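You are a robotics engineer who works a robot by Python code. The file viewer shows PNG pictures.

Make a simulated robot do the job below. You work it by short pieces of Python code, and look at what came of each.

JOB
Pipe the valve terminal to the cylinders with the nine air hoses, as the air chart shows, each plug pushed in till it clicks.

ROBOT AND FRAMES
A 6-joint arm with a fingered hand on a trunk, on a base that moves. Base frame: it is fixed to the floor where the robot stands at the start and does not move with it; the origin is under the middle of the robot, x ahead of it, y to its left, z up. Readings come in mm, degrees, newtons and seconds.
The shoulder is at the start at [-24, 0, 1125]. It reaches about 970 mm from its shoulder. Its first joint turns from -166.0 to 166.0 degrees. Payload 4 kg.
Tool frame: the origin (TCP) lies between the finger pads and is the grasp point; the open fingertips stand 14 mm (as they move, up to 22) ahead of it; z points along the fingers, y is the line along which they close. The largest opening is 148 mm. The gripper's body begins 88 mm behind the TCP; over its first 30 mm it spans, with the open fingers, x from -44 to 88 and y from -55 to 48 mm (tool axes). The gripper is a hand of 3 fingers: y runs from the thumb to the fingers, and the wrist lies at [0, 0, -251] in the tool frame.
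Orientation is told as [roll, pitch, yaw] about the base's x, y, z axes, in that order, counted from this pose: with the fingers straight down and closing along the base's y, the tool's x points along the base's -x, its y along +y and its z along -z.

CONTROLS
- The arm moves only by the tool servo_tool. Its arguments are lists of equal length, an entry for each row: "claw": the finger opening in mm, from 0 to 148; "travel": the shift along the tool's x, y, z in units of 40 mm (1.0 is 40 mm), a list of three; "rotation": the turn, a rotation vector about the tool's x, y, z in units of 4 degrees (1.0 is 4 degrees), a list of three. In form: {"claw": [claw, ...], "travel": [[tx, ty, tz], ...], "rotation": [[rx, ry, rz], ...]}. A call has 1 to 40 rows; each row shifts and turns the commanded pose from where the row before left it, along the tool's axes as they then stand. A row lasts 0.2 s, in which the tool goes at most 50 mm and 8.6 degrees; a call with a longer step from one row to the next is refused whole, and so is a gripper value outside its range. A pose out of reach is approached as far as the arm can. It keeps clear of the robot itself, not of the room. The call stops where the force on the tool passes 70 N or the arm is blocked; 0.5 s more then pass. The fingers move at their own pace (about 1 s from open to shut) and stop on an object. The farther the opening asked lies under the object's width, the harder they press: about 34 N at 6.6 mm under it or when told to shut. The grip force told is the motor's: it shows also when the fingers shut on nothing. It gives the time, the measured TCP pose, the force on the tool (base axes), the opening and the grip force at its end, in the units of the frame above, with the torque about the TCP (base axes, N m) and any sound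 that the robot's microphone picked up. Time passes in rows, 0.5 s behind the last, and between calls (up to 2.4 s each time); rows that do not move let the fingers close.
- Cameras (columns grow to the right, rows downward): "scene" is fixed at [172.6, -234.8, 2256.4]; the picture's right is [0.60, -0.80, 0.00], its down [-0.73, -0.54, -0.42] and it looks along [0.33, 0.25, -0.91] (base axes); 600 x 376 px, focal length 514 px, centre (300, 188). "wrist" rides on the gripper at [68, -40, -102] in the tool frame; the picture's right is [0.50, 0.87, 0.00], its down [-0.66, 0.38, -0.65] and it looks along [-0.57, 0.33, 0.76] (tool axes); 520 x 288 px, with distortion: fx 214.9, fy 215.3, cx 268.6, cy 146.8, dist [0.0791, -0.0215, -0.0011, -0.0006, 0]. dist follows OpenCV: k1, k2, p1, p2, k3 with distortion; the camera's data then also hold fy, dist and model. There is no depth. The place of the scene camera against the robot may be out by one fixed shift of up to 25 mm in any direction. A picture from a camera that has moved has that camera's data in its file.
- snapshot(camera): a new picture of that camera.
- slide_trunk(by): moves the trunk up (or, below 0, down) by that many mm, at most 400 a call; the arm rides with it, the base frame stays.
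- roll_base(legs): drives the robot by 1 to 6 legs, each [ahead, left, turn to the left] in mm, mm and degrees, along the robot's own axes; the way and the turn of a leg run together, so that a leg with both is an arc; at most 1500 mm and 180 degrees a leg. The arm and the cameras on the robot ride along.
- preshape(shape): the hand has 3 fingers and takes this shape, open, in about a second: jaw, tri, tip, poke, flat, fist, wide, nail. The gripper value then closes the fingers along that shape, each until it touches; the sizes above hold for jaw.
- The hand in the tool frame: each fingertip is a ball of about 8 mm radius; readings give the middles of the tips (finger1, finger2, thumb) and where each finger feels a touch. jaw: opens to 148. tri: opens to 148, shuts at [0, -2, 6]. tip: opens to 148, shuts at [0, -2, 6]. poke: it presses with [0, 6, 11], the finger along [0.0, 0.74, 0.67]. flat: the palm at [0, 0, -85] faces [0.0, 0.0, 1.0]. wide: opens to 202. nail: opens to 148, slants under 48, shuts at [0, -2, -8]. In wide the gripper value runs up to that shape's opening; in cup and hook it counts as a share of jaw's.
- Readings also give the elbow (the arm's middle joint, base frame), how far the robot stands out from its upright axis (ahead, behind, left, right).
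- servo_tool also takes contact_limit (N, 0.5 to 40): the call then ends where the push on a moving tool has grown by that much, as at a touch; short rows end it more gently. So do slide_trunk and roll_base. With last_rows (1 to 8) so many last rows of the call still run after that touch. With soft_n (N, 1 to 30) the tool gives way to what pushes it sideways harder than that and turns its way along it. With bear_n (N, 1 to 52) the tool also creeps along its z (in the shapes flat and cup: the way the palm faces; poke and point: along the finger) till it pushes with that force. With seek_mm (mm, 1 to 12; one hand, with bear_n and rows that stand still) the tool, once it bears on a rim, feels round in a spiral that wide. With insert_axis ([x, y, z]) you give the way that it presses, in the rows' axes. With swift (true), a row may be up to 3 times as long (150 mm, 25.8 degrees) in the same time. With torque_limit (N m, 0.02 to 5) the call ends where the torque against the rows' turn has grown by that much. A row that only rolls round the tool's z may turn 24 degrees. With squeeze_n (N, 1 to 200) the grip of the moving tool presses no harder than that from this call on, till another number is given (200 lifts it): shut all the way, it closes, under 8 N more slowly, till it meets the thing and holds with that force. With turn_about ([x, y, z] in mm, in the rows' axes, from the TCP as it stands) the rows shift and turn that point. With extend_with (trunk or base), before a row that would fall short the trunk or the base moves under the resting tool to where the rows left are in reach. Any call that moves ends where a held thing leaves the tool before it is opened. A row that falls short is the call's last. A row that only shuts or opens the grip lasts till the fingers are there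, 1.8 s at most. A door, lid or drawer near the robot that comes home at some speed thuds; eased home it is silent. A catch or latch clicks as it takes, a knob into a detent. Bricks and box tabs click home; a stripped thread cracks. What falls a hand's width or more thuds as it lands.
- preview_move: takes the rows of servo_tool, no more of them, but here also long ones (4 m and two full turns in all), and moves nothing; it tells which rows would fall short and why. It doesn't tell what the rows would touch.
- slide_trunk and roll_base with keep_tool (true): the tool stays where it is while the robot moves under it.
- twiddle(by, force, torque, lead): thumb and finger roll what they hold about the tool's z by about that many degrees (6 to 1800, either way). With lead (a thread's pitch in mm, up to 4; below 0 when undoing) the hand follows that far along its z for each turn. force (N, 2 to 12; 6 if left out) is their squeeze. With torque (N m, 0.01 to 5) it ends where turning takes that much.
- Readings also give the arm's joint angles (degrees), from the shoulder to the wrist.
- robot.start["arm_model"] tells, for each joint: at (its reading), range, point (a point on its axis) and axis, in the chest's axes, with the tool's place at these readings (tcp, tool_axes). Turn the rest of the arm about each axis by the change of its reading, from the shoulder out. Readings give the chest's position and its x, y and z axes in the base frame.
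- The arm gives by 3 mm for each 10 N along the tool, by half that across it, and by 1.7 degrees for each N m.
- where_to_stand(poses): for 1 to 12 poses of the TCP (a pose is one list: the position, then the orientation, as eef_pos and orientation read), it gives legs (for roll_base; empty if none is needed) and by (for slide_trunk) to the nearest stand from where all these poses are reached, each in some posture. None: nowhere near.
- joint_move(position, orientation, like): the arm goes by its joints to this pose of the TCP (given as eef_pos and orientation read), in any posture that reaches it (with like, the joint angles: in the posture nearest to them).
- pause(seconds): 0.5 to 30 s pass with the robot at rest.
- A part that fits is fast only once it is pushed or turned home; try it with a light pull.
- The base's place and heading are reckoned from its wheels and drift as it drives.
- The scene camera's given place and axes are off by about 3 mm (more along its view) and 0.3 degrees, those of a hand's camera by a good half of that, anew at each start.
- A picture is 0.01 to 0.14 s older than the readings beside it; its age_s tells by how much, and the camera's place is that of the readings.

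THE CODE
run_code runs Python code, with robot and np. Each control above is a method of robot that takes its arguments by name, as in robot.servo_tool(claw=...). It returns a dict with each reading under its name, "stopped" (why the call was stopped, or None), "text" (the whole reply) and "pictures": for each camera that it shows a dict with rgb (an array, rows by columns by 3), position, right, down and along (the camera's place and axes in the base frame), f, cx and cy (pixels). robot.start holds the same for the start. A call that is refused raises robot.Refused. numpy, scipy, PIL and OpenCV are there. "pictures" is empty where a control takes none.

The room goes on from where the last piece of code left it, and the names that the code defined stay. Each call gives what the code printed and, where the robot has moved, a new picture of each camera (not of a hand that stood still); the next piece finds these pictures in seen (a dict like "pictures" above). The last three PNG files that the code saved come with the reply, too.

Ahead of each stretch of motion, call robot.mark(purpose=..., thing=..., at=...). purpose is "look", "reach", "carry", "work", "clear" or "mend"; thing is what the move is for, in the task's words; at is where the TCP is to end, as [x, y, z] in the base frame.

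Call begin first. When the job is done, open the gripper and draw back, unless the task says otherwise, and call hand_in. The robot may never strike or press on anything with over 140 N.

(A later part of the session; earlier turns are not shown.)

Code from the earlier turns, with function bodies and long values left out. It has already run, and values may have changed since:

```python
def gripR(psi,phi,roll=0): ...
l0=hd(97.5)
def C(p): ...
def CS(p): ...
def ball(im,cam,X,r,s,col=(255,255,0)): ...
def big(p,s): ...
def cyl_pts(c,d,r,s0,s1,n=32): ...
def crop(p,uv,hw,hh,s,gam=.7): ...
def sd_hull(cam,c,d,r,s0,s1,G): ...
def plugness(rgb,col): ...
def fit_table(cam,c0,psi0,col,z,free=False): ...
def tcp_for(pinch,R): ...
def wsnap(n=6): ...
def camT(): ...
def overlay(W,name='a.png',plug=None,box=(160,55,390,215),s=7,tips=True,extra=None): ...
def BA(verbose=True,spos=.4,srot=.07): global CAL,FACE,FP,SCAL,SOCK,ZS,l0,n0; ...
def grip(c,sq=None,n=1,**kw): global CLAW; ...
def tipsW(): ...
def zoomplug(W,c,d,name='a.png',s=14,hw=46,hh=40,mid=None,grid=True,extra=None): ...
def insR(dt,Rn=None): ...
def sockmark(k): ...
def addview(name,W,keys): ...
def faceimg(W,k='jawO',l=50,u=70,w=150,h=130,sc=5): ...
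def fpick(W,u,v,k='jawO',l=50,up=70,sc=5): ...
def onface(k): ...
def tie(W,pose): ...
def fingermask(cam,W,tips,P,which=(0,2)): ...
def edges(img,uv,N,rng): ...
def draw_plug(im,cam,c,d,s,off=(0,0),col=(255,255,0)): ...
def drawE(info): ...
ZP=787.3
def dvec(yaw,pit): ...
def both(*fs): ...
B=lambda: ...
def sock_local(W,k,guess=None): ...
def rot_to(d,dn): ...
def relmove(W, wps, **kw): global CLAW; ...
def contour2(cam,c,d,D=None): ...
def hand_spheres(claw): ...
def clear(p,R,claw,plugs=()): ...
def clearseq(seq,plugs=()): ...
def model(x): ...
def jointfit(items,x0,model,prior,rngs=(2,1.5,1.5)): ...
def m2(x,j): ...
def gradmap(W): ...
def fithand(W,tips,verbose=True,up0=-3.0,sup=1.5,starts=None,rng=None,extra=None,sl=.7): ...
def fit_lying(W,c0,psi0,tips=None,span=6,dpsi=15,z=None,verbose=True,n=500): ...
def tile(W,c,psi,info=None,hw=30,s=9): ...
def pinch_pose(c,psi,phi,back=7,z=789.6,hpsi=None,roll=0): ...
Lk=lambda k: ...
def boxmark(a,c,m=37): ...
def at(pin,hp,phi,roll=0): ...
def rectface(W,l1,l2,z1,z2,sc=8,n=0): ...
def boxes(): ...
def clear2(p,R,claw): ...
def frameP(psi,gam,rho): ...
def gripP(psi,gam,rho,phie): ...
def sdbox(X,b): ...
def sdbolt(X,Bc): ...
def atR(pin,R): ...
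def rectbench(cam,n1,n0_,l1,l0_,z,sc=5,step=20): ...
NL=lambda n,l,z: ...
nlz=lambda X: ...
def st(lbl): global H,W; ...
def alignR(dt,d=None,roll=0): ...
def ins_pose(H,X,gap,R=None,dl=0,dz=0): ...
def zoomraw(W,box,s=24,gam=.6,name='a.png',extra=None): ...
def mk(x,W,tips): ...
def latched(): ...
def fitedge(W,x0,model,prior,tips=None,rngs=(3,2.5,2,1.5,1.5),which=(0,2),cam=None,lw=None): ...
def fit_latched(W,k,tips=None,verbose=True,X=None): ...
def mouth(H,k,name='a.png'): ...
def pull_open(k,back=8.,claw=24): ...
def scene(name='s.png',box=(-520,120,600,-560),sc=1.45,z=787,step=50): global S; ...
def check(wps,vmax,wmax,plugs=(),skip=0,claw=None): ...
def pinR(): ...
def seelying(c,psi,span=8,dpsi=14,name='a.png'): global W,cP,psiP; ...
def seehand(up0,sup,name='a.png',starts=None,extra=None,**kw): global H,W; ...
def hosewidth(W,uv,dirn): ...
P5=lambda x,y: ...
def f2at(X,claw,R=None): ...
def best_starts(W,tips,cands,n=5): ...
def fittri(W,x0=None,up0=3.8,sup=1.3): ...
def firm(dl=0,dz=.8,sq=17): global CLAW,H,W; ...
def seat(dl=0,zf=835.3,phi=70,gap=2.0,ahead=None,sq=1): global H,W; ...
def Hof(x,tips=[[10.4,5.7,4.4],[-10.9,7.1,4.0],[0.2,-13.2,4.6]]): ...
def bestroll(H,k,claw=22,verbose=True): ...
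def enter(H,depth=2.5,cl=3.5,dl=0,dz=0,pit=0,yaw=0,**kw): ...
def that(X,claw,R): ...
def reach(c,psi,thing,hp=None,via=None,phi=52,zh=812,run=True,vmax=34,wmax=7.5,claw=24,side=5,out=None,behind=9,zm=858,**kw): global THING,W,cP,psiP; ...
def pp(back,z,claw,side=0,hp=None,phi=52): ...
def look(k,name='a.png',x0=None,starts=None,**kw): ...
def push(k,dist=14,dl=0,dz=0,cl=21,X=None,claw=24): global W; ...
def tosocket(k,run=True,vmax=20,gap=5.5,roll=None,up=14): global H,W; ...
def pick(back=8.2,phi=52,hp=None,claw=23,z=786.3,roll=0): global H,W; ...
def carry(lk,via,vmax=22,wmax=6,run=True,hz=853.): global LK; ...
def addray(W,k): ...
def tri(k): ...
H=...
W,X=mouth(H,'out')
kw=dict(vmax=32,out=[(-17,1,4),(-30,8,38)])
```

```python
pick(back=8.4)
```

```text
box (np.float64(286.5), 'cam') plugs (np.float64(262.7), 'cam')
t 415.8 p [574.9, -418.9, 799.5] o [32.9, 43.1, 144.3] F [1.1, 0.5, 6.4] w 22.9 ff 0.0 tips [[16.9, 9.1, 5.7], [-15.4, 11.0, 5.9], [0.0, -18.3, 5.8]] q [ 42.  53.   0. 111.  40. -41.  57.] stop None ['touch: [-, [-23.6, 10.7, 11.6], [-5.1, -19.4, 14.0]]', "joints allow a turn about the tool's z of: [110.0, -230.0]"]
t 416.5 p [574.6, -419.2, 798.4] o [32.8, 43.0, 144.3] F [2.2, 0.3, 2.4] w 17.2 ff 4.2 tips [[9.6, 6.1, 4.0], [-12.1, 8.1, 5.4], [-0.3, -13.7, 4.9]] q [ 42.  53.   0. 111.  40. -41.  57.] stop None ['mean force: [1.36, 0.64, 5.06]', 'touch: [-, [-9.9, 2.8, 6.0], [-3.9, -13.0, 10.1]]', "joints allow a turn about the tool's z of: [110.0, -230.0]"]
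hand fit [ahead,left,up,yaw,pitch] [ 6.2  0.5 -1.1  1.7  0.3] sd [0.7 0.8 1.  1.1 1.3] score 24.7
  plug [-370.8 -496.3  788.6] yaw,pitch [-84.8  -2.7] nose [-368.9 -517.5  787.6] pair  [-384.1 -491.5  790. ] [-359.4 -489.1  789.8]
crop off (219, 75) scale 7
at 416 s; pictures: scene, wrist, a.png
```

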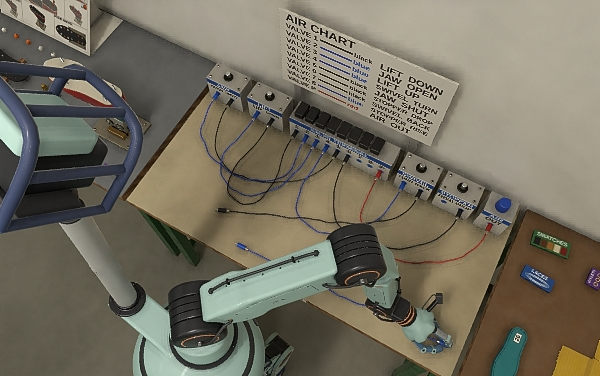

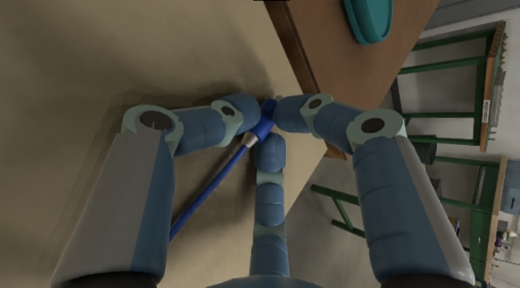

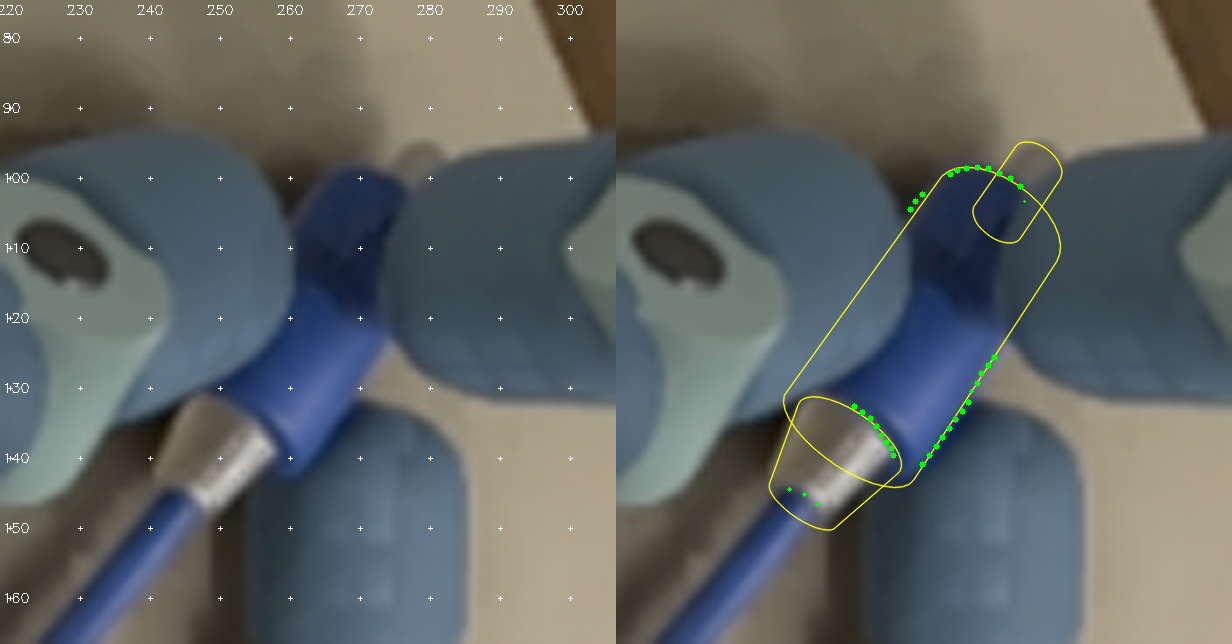

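```python
carry('stD',via=[atR(NL(-338,-480,832),gripR(-68,53)),atR(NL(-215,-442,864),gripR(-40,56)),atR(NL(-78,-396,864),gripR(-6,60))],vmax=21); scene()
```

```text
path rows 20 ikerr 0.0 j5max -39 dq 9 q end [ 39.  61.  77. -70. -46. 101.] box (16.3, 'f10', 19) table (11.3, 'th0', 0) plugs (12.2, 'f20', 19) OK
t 420.8 p [891.7, -273.9, 860.1] o [42.7, 49.9, -121.8] F [0.0, 0.6, 0.4] w 16.4 ff 2.6 tips [[9.3, 4.6, 2.7], [-12.6, 8.5, 4.9], [-0.5, -14.9, 5.5]] q [ 39.  61.   0.  78. -70. -46. 100.] stop None ['touch: [-, [-10.7, 1.7, 6.1], [-4.5, -10.5, 6.1]]', "joints allow a turn about the tool's z of: [70.0, -270.0]"]
  err [-0.4 -2.2 -1.6] [ 0.2  0.3 -0.3] rows 20
hand fit [ahead,left,up,yaw,pitch] [ 7.3  0.4 -2.7  1.5  2.3] sd [0.5 0.6 0.8 0.9 0.9] score 23.2
  plug [ -28.1 -387.1  849.8] yaw,pitch [1.7 9.1] nose [  -7.1 -386.5  853.1] pair  [ -36.5 -401.1  851.9] [ -36.7 -374.8  850.6]
crop off (218, 74) scale 7
at 421 s; pictures: scene, wrist, a.png, s.png
```

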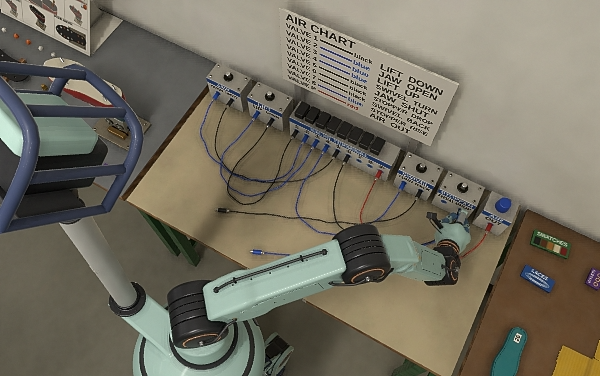

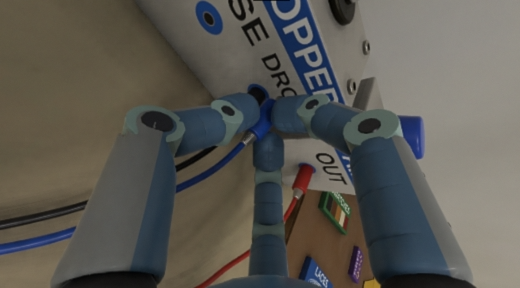

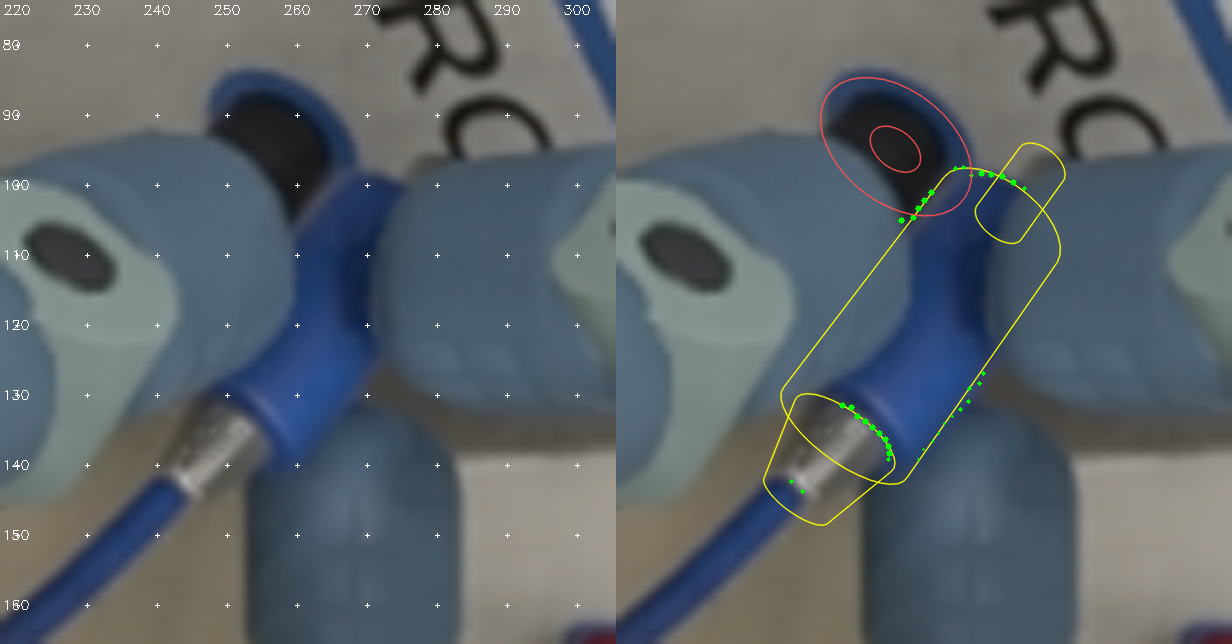

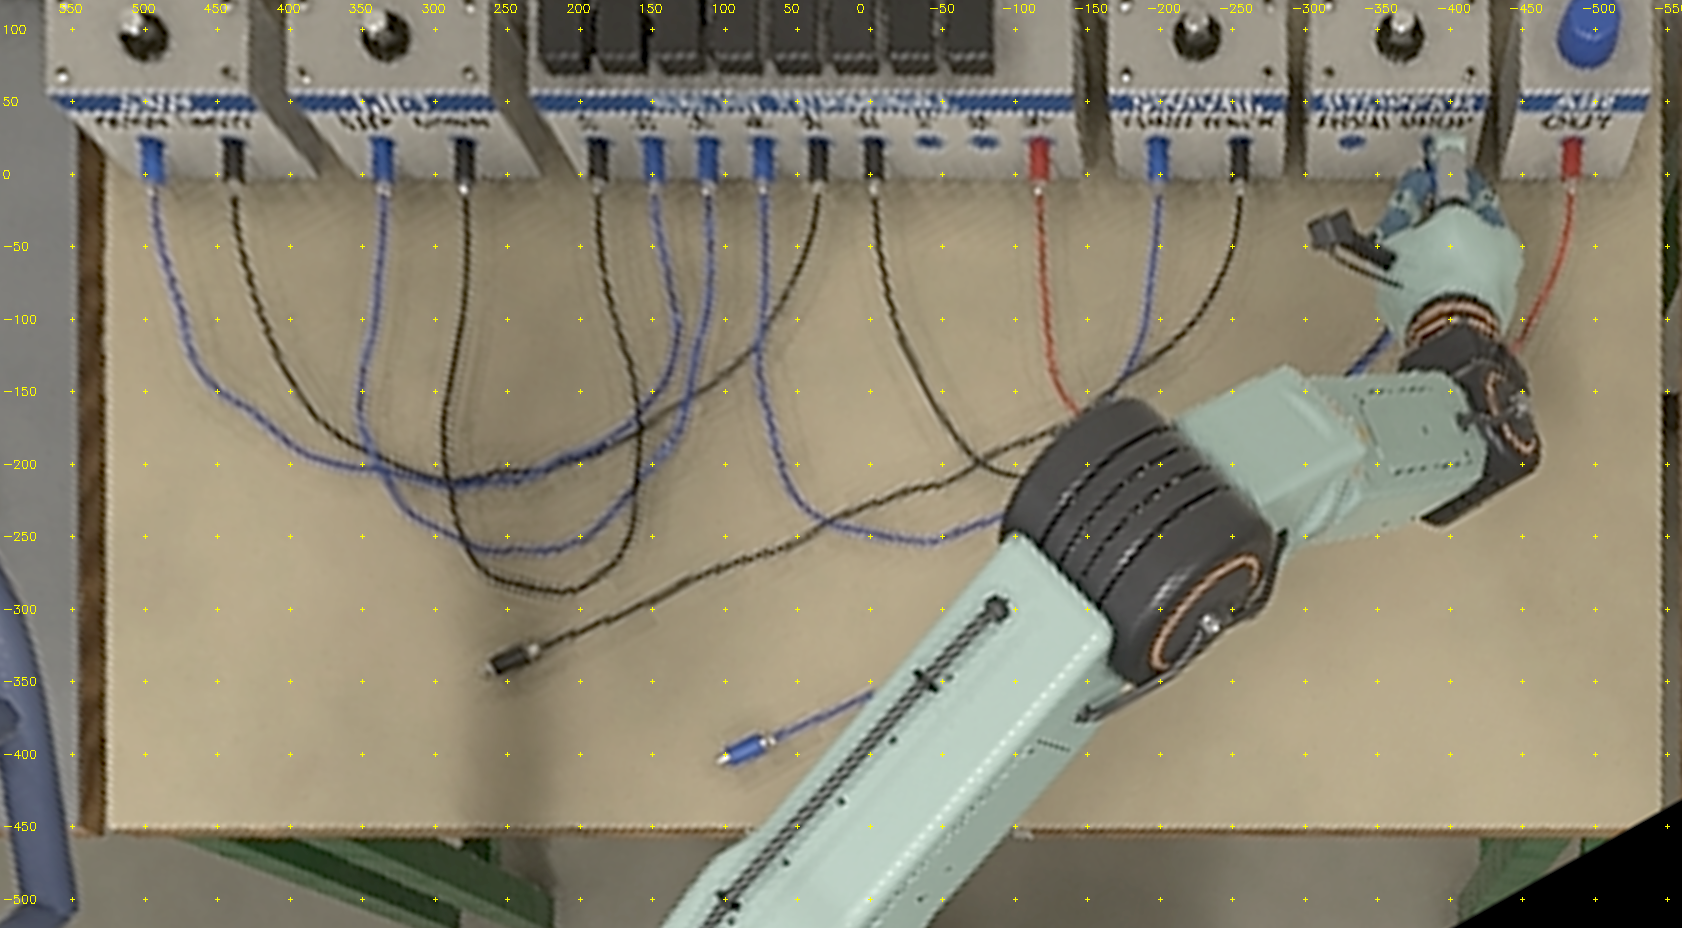

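```python
pz=seat(dl=0.2,ahead=7.4,zf=835.3)
```

```text
t 422.6 p [894.1, -270.7, 842.6] o [54.2, 54.3, -113.6] F [-0.3, -0.4, 0.6] w 16.3 ff 1.4 tips [[13.5, 7.6, 6.0], [-13.1, 6.5, 6.3], [-0.5, -14.9, 5.5]] q [ 39.  66.   0.  77. -59. -54.  90.] stop None ['touch: [[8.8, 5.4, 8.9], -, [-1.1, -7.1, 3.0]]', "joints allow a turn about the tool's z of: [80.0, -260.0]"]
hand fit [ahead,left,up,yaw,pitch] [ 8.8 -0.1  3.4  5.2 14.7] sd [0.3 0.4 0.6 0.9 1.3] score 20.1
  plug [ -26.7 -383.2  840.6] yaw,pitch [ 5.3 29.6] nose [  -8.2 -381.5  851.2] pair  [ -31.9 -396.9  832.9] [ -32.3 -372.1  833.3]
crop off (225, 72) scale 7
pair height 833.1
at 423 s; pictures: scene, wrist, a.png
```

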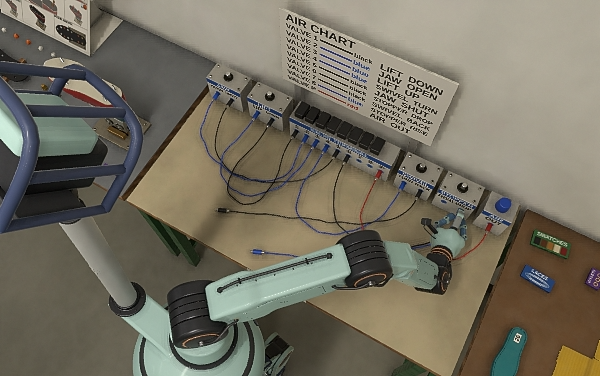

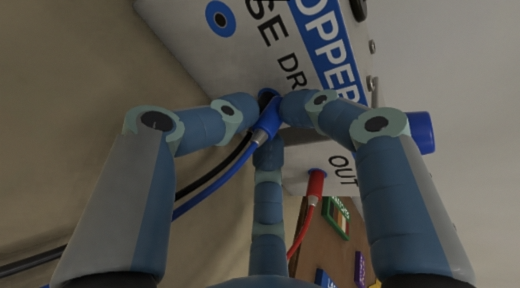

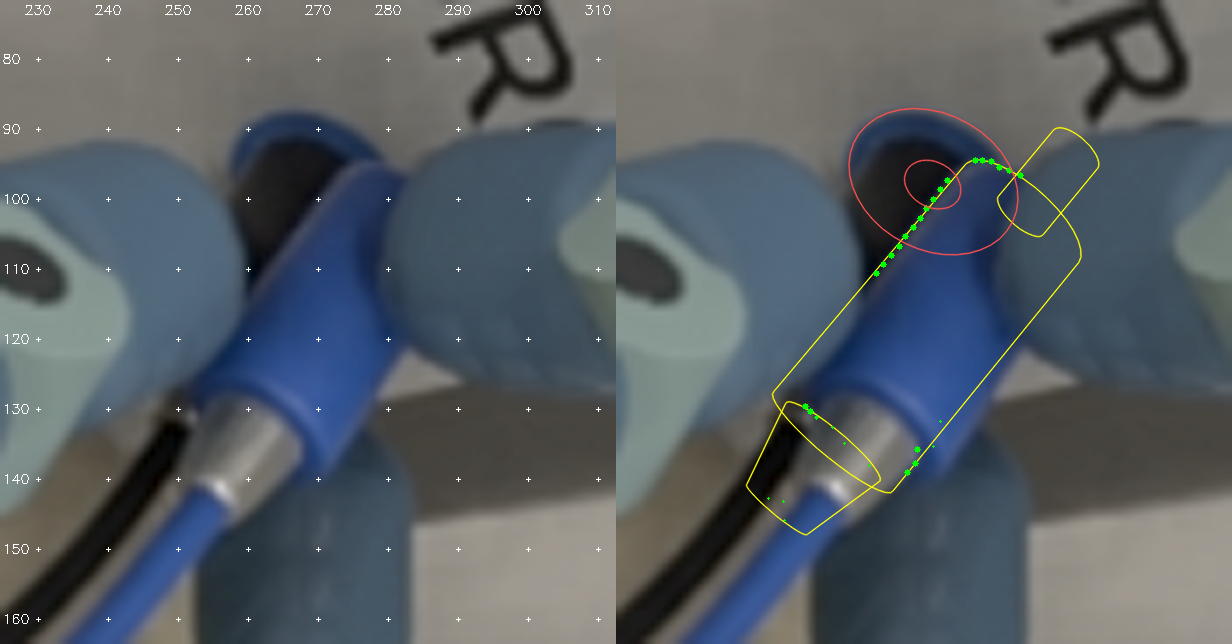

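```python
firm(dz=2.5,dl=-.5)
tosocket('stR',run=False,vmax=13)
```

```text
t 423.5 p [893.7, -270.3, 845.4] o [54.2, 54.3, -113.7] F [-0.4, -1.0, 1.0] w 15.7 ff 11.5 tips [[10.8, 5.5, 4.9], [-11.7, 6.2, 4.0], [-0.7, -13.1, 4.5]] q [ 39.  66.   0.  77. -59. -54.  91.] stop None ['touch: [[7.0, 3.2, 6.0], [-6.5, 2.4, 3.5], [0.1, -8.2, 3.2]]', "joints allow a turn about the tool's z of: [80.0, -260.0]"]
hand fit [ahead,left,up,yaw,pitch] [  8.4  -0.    4.5  -1.8 -14.6] sd [0.7 0.4 0.5 0.5 0.5] score 25.5
crop off (225, 73) scale 7
roll 0 plug room 13.1 table 32.0 box 2.2
path rows 9 ikerr 0.0 j5max -54 dq 2 q end [ 36.  65.  83. -59. -58.  86.] box (17.9, 'f10', 7) table (33.2, 'th3', 7) plugs (6.3, 'f20', 1) OK
at 424 s; pictures: scene, wrist, b.png
```

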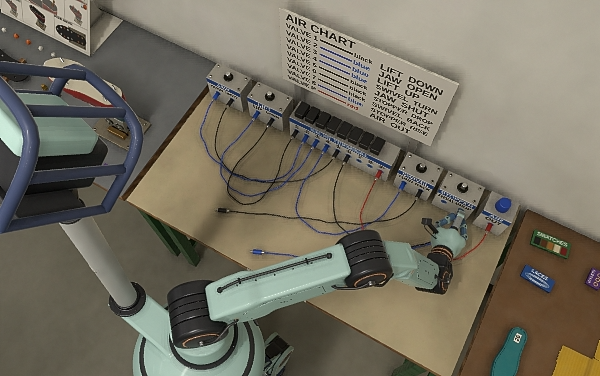

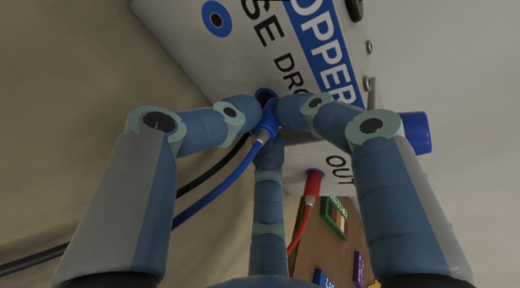

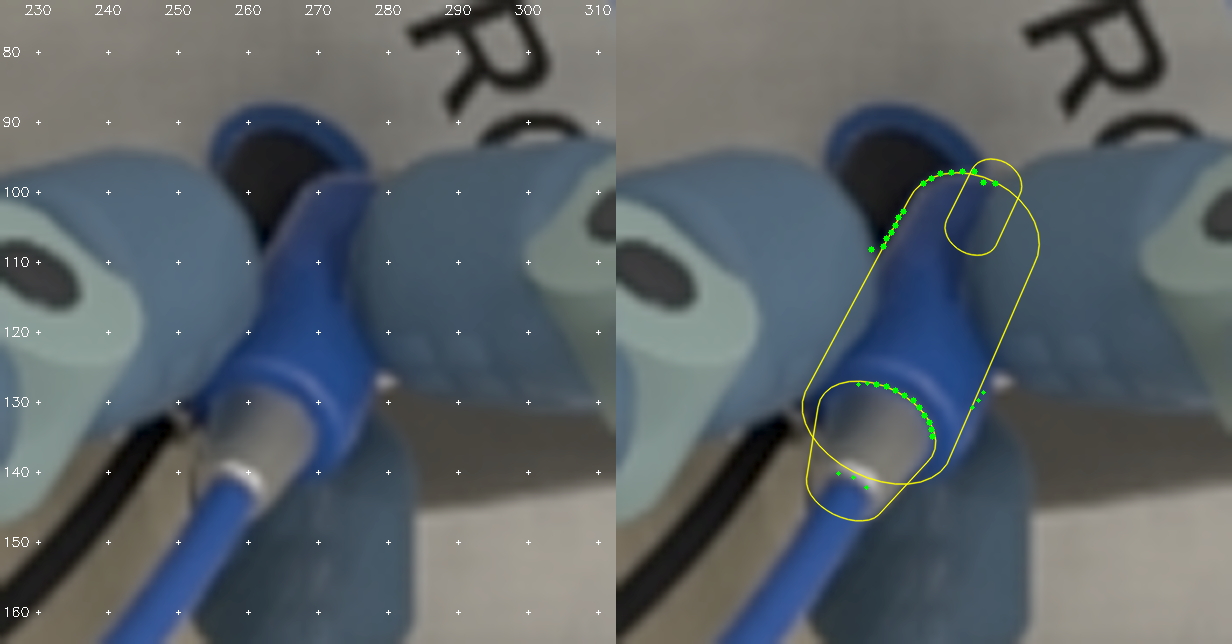

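```python
SOCK['stR']=SOCK['stR']-l0*.5
tosocket('stR',vmax=13,roll=-12)
```

```text
path rows 9 ikerr 0.0 j5max -54 dq 4 q end [ 35.  63.  86. -52. -56.  70.] box (17.9, 'f10', 7) table (25.5, 'th3', 7) plugs (6.9, 'f20', 1) OK
t 425.8 p [886.4, -215.8, 833.3] o [61.8, 43.8, -102.8] F [0.4, 0.1, -0.8] w 15.3 ff 11.3 tips [[11.0, 6.8, 4.7], [-11.7, 6.2, 4.0], [-0.7, -13.1, 4.5]] q [ 35.  64.   0.  86. -52. -57.  70.] stop None ['touch: [[7.6, 3.4, 6.0], [-6.0, 1.7, 4.4], [0.1, -8.0, 3.3]]', "joints allow a turn about the tool's z of: [100.0, -240.0]"]
  err [ 1.4  0.4 -0.2] [ 0.2 -0.2  0.4] rows 9
hand fit [ahead,left,up,yaw,pitch] [  7.1   0.1   5.6  -3.5 -15.9] sd [0.7 0.5 0.5 0.6 0.5] score 27.1
crop off (234, 70) scale 9
socket local off [ 0.1 -0.3 -0. ] 24 | nose - socket [-6.1  0.9  0.7] yaw,pitch [ 0.9 -0.6]
at 426 s; pictures: scene, wrist, a.png
```

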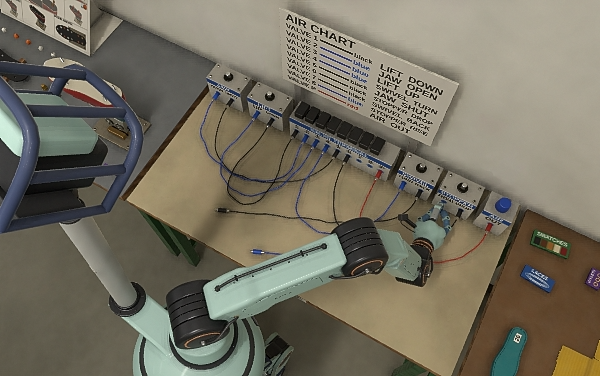

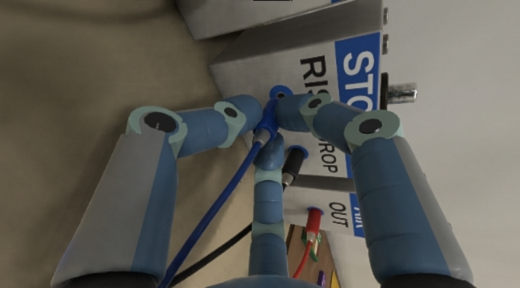

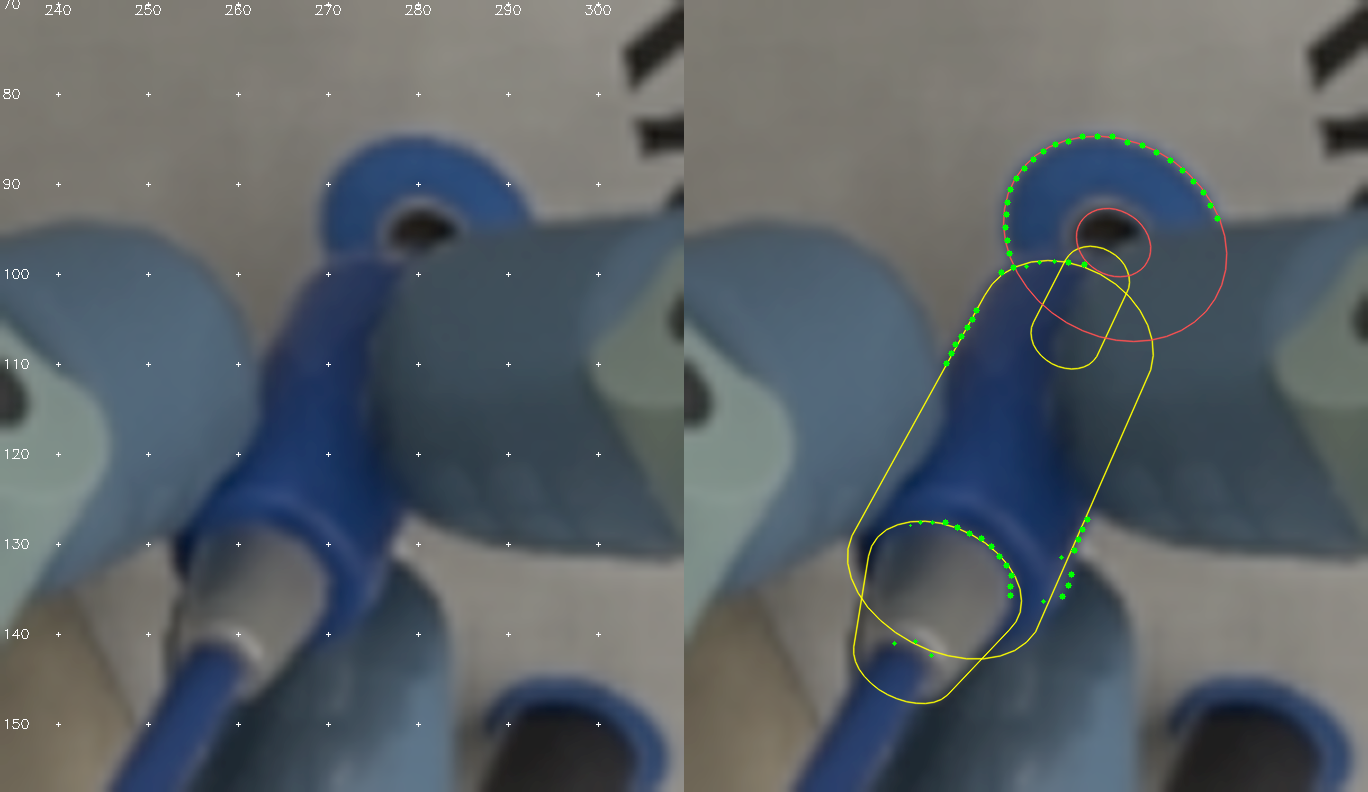

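```python
enter(H,dl=.2,dz=.2); W,X=mouth(H,'stR')
```

```text
t 427.3 p [893.2, -216.6, 832.9] o [62.6, 43.7, -103.3] F [-2.0, -0.7, 0.1] w 15.6 ff 14.6 tips [[9.7, 6.4, 5.5], [-11.7, 6.2, 4.0], [-0.4, -12.8, 4.3]] q [ 34.  64.   0.  85. -50. -56.  70.] stop None ['touch: [[6.9, 2.6, 5.6], [-7.3, 3.4, 4.2], [-0.4, -8.5, 3.3]]', "joints allow a turn about the tool's z of: [100.0, -240.0]"]
nose-socket (grip assumed unchanged) [ 0.9 -0.6  0.1] 20
at 427 s; pictures: scene, wrist, a.png
```

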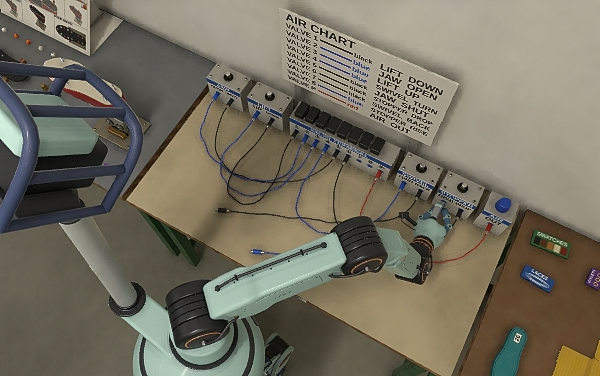

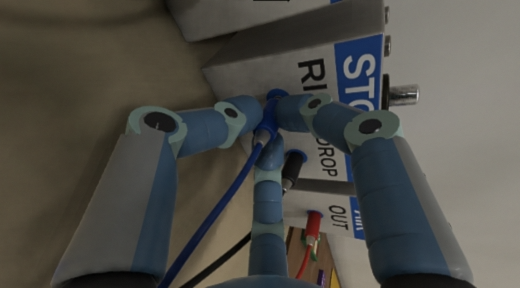

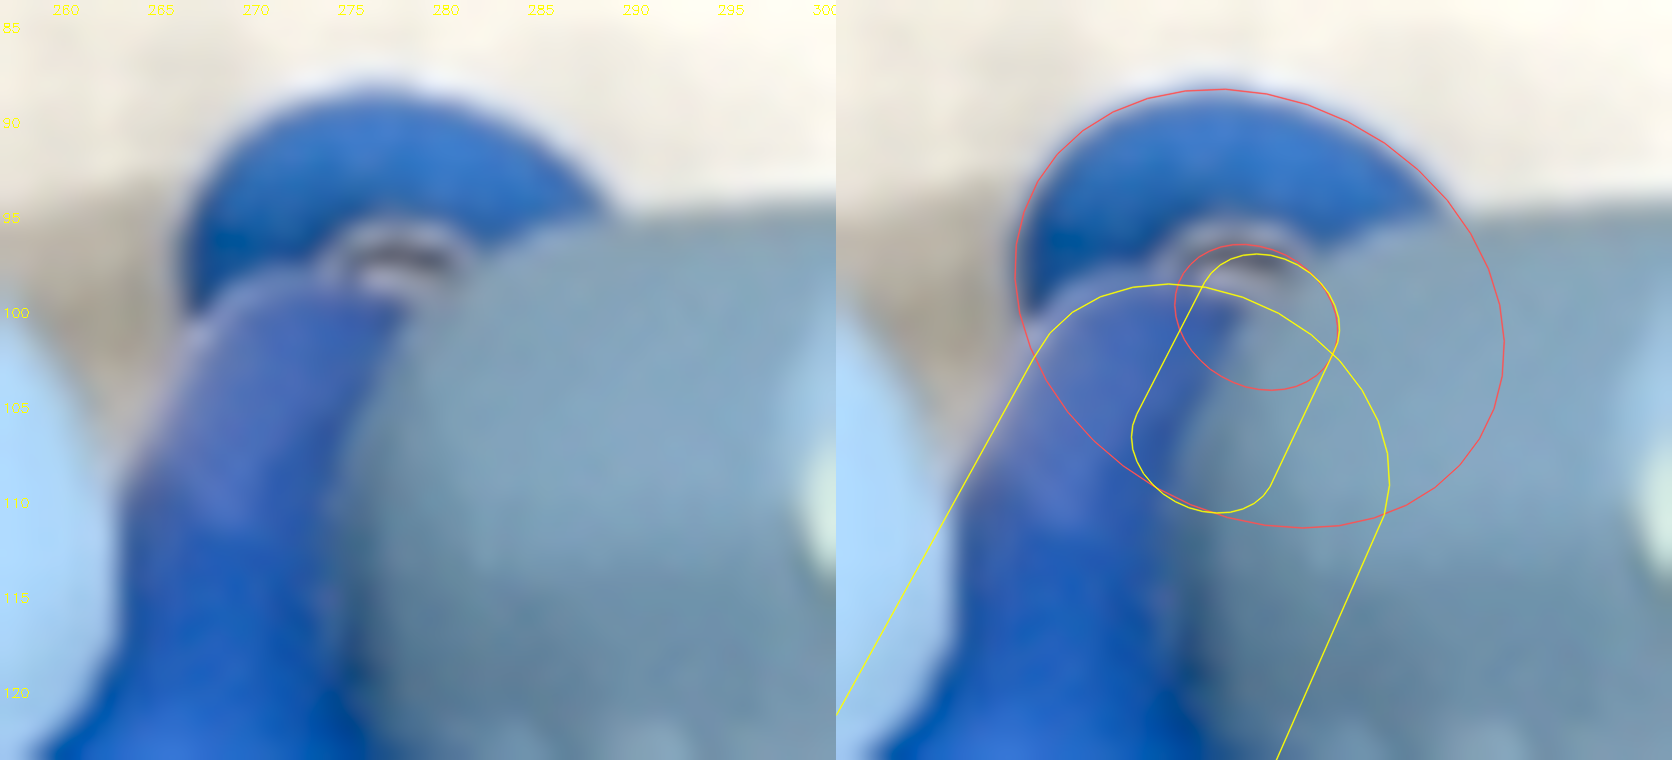

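```python
if push('stR',X=X,dist=13,cl=19,dl=.4): scene()
```

```text
t 428.6 p [902.5, -213.5, 833.3] o [62.4, 43.8, -103.6] F [-11.0, -2.7, 1.9] w 15.1 ff 17.3 tips [[10.0, 6.3, 4.8], [-11.1, 4.2, 4.7], [-0.4, -12.8, 4.3]] q [ 34.  65.   0.  84. -50. -55.  71.] stop None ['touch: [[5.6, 2.5, 6.5], [-6.9, 2.3, 4.1], [-0.1, -8.4, 3.4]]', "joints allow a turn about the tool's z of: [100.0, -240.0]", 'heard: snap']
advanced [9.6 1.9 0.4] snap True
t 429.8 p [901.5, -214.7, 832.0] o [62.8, 43.7, -103.3] F [4.4, -0.7, 0.1] w 15.7 ff 16.9 tips [[10.0, 6.3, 4.8], [-11.5, 6.3, 3.8], [-0.4, -12.8, 4.3]] q [ 34.  64.   0.  84. -50. -56.  70.] stop None ['touch: [[5.6, 4.4, 6.1], [-7.2, 3.1, 3.7], [0.7, -8.0, 3.0]]', "joints allow a turn about the tool's z of: [100.0, -240.0]"]
pull 4.3 N, moved -1.1
t 431.2 p [901.0, -214.9, 832.0] o [62.5, 43.7, -103.4] F [0.3, 0.4, -0.4] w 20.6 ff 0.0 tips [[13.4, 7.3, 4.8], [-14.4, 8.0, 4.8], [0.1, -16.3, 3.4]] q [ 34.  64.   0.  84. -50. -56.  70.] stop None ['mean force: [0.25, -0.14, 0.63]', "joints allow a turn about the tool's z of: [100.0, -240.0]"]
at 431 s; pictures: scene, wrist, s.png
```

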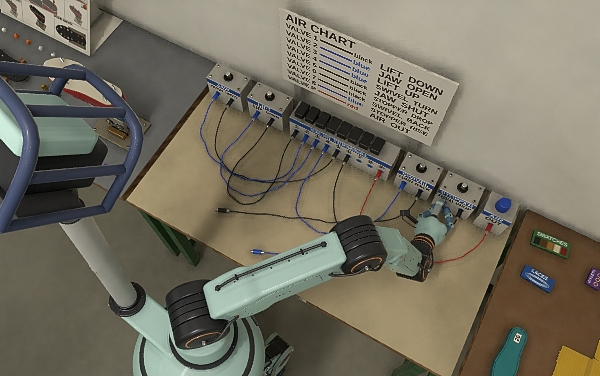

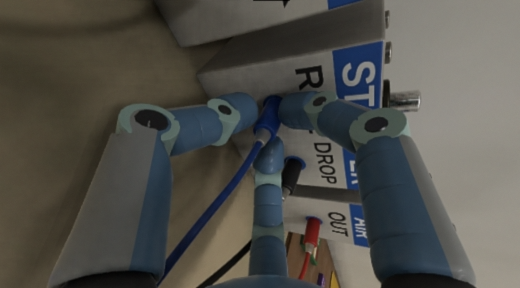

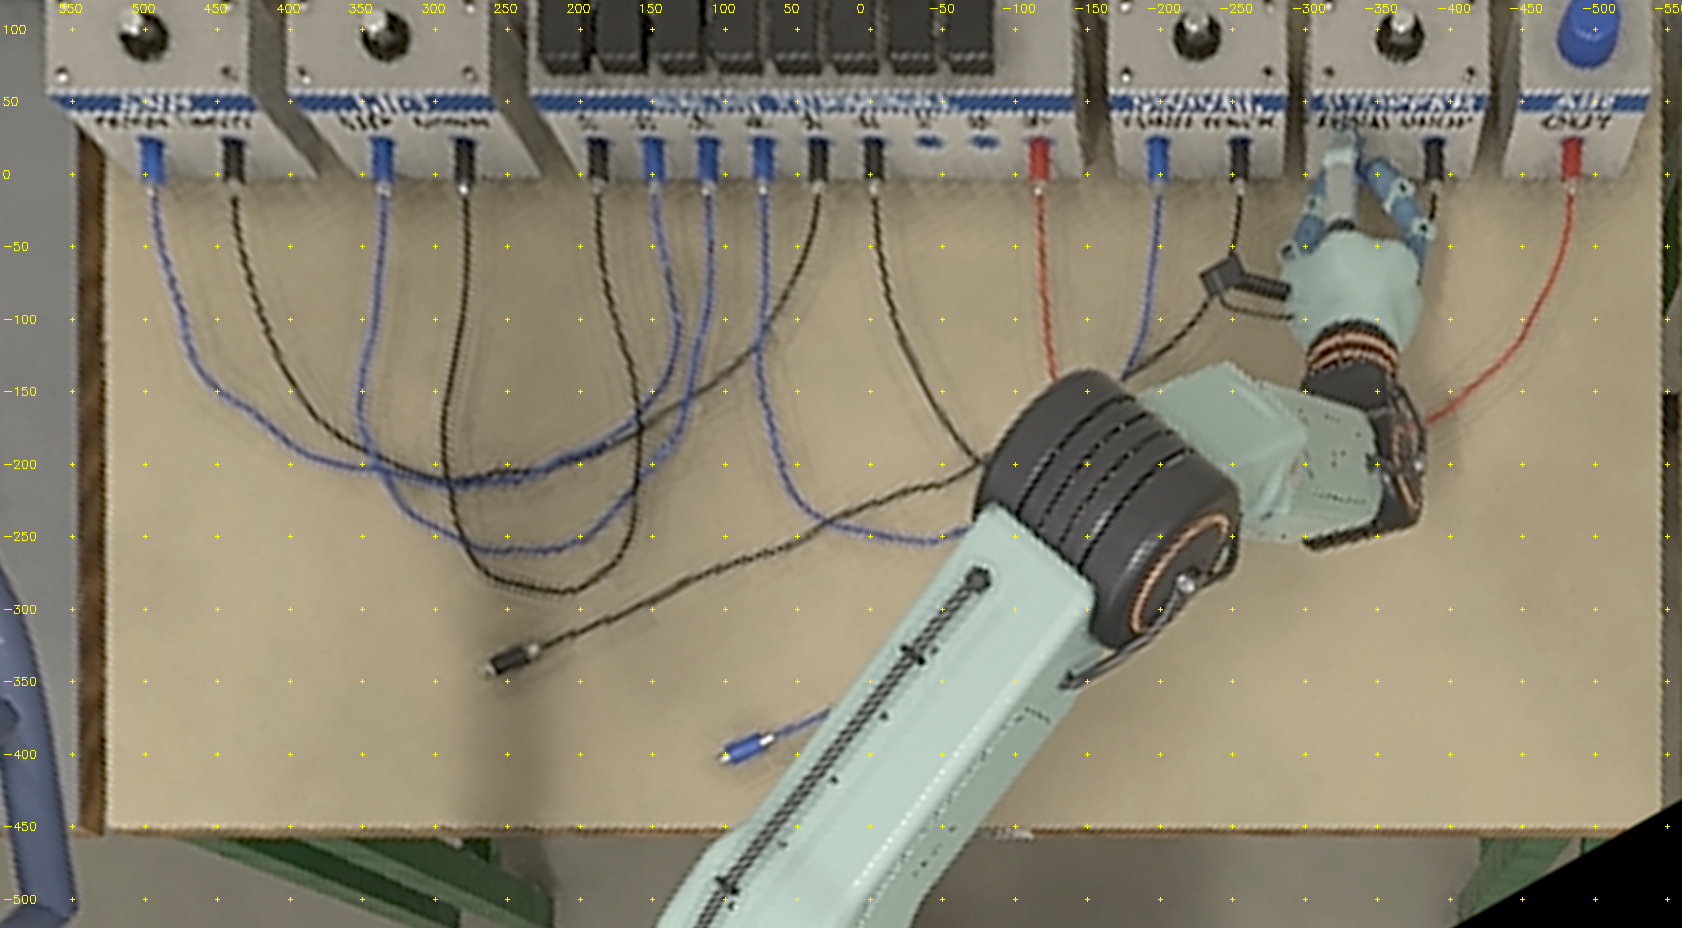

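```python
kw=dict(vmax=40,out=[(-17,1,4),(-30,5,40)],via=[atR(NL(-190,-20,885),gripR(70,57))+(24,)])
if reach(NL(-335,247,ZP),119,'black hose plug for VALVE 7',run=False,**kw): reach(NL(-335,247,ZP),119,'black hose plug for VALVE 7',**kw); scene()
```

```text
path rows 20 ikerr 0.0 j5max -53 dq 11 q end [  -8.   46.  121. -115.  -53.   66.] box (19.5, 'f10', 0) table (20.1, 'th0', 19) plugs (4.9, 'f20', 0) OK
path rows 20 ikerr 0.0 j5max -53 dq 11 q end [  -8.   46.  121. -115.  -53.   66.] box (19.5, 'f10', 0) table (20.1, 'th0', 19) plugs (4.9, 'f20', 0) OK
t 435.6 p [511.6, 306.3, 822.5] o [32.7, 42.8, -17.9] F [0.6, -0.2, -0.1] w 24.2 ff 0.1 tips [[16.9, 9.0, 5.8], [-17.8, 10.4, 6.2], [0.9, -19.3, 6.3]] q [  -8.   46.    0.  122. -115.  -53.   66.] stop None ["joints allow a turn about the tool's z of: [100.0, -230.0]"]
  err [-2.3  0.3  1.7] [-0.  -0.2 -0.1] rows 20
lying [514.8 317.6 120.9] sd [0.1 0.1 0.5] score 41.2 from face 334.6
nlz [-334.6  247.9  787.3] diff to guess [0.4 0.9 0. ] 1.9
at 436 s; pictures: scene, wrist, a.png, s.png
```

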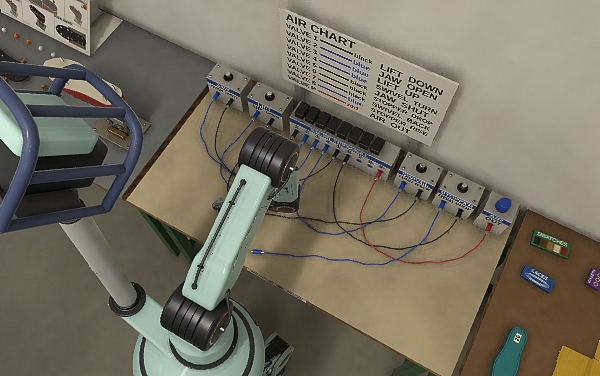

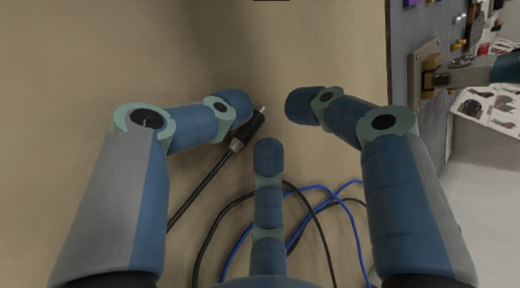

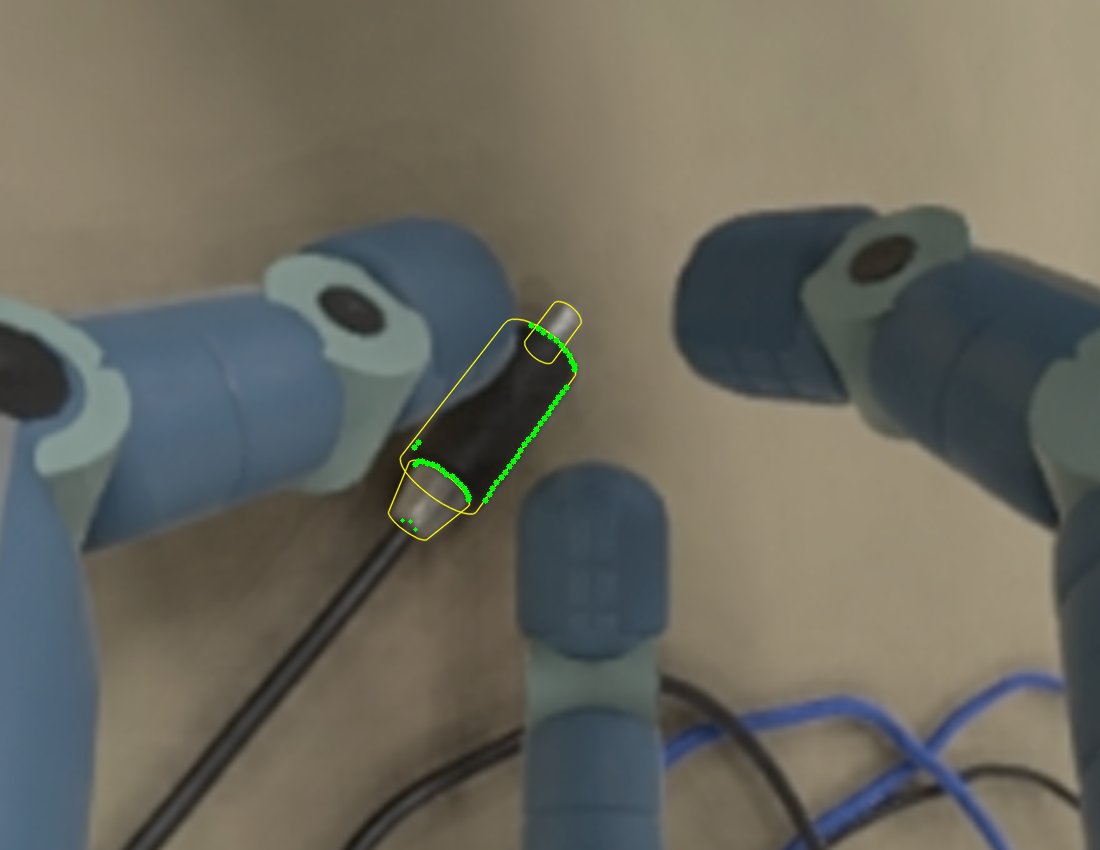

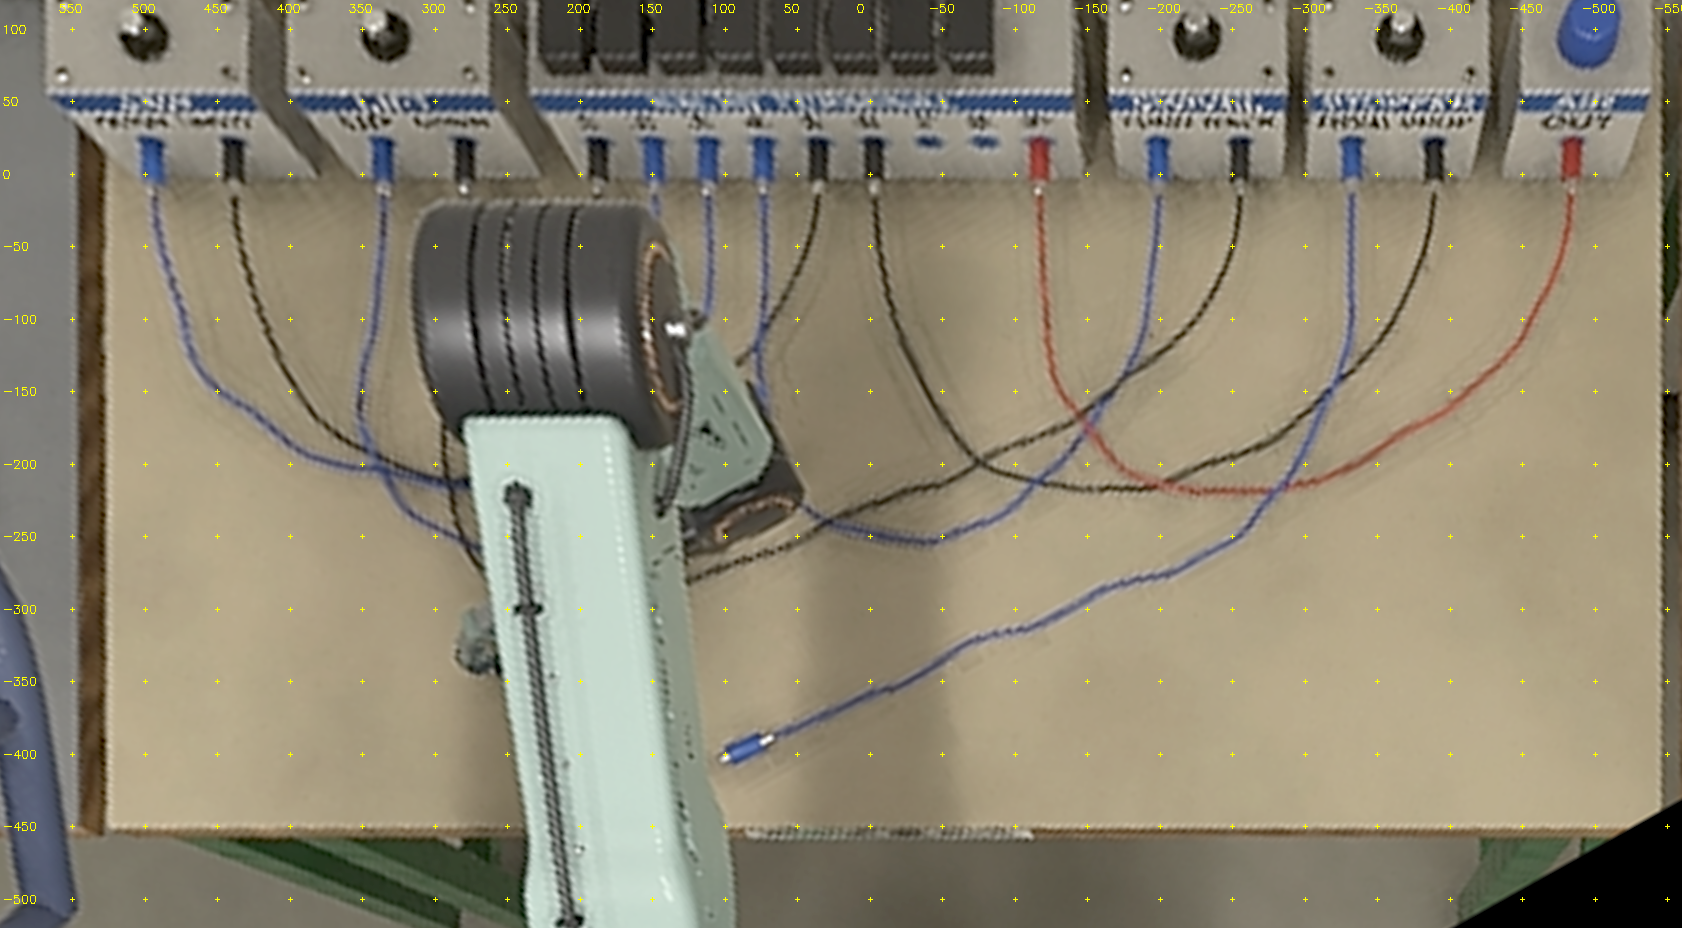

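```python
pick(back=8.2)
```

```text
box (np.float64(198.8), 'wrist') plugs (np.float64(187.2), 'wrist')
t 437.2 p [517.1, 311.3, 798.8] o [33.0, 43.7, -15.4] F [-2.0, -1.7, 10.2] w 23.7 ff 0.0 tips [[16.9, 9.0, 5.8], [-15.9, 10.7, 6.8], [-0.3, -16.9, 4.9]] q [  -9.   50.    0.  117. -117.  -54.   67.] stop None ['touch: [-, [-23.5, 10.2, 10.8], [-4.6, -18.0, 14.2]]', "joints allow a turn about the tool's z of: [100.0, -240.0]"]
t 437.9 p [518.3, 310.9, 797.5] o [33.0, 43.7, -15.6] F [-1.6, -1.1, 5.3] w 18.1 ff 4.3 tips [[9.2, 6.1, 4.2], [-11.6, 9.1, 5.2], [0.0, -14.6, 3.9]] q [  -9.   51.    0.  117. -116.  -54.   67.] stop None ['mean force: [-1.84, -1.67, 7.39]', 'touch: [-, [-10.2, 3.0, 5.0], [-3.6, -12.6, 11.2]]', "joints allow a turn about the tool's z of: [100.0, -240.0]"]
hand fit [ahead,left,up,yaw,pitch] [ 7.9 -0.1 -3.2 -0.4  2.4] sd [0.5 0.5 0.8 0.8 0.8] score 29.4
  plug [-334.3  248.5  785.8] yaw,pitch [113.1   0. ] nose [-342.6  268.   785.8] pair  [-319.7  247.   789.9] [-343.   234.6  789.4]
crop off (219, 74) scale 7
at 438 s; pictures: scene, wrist, a.png
```

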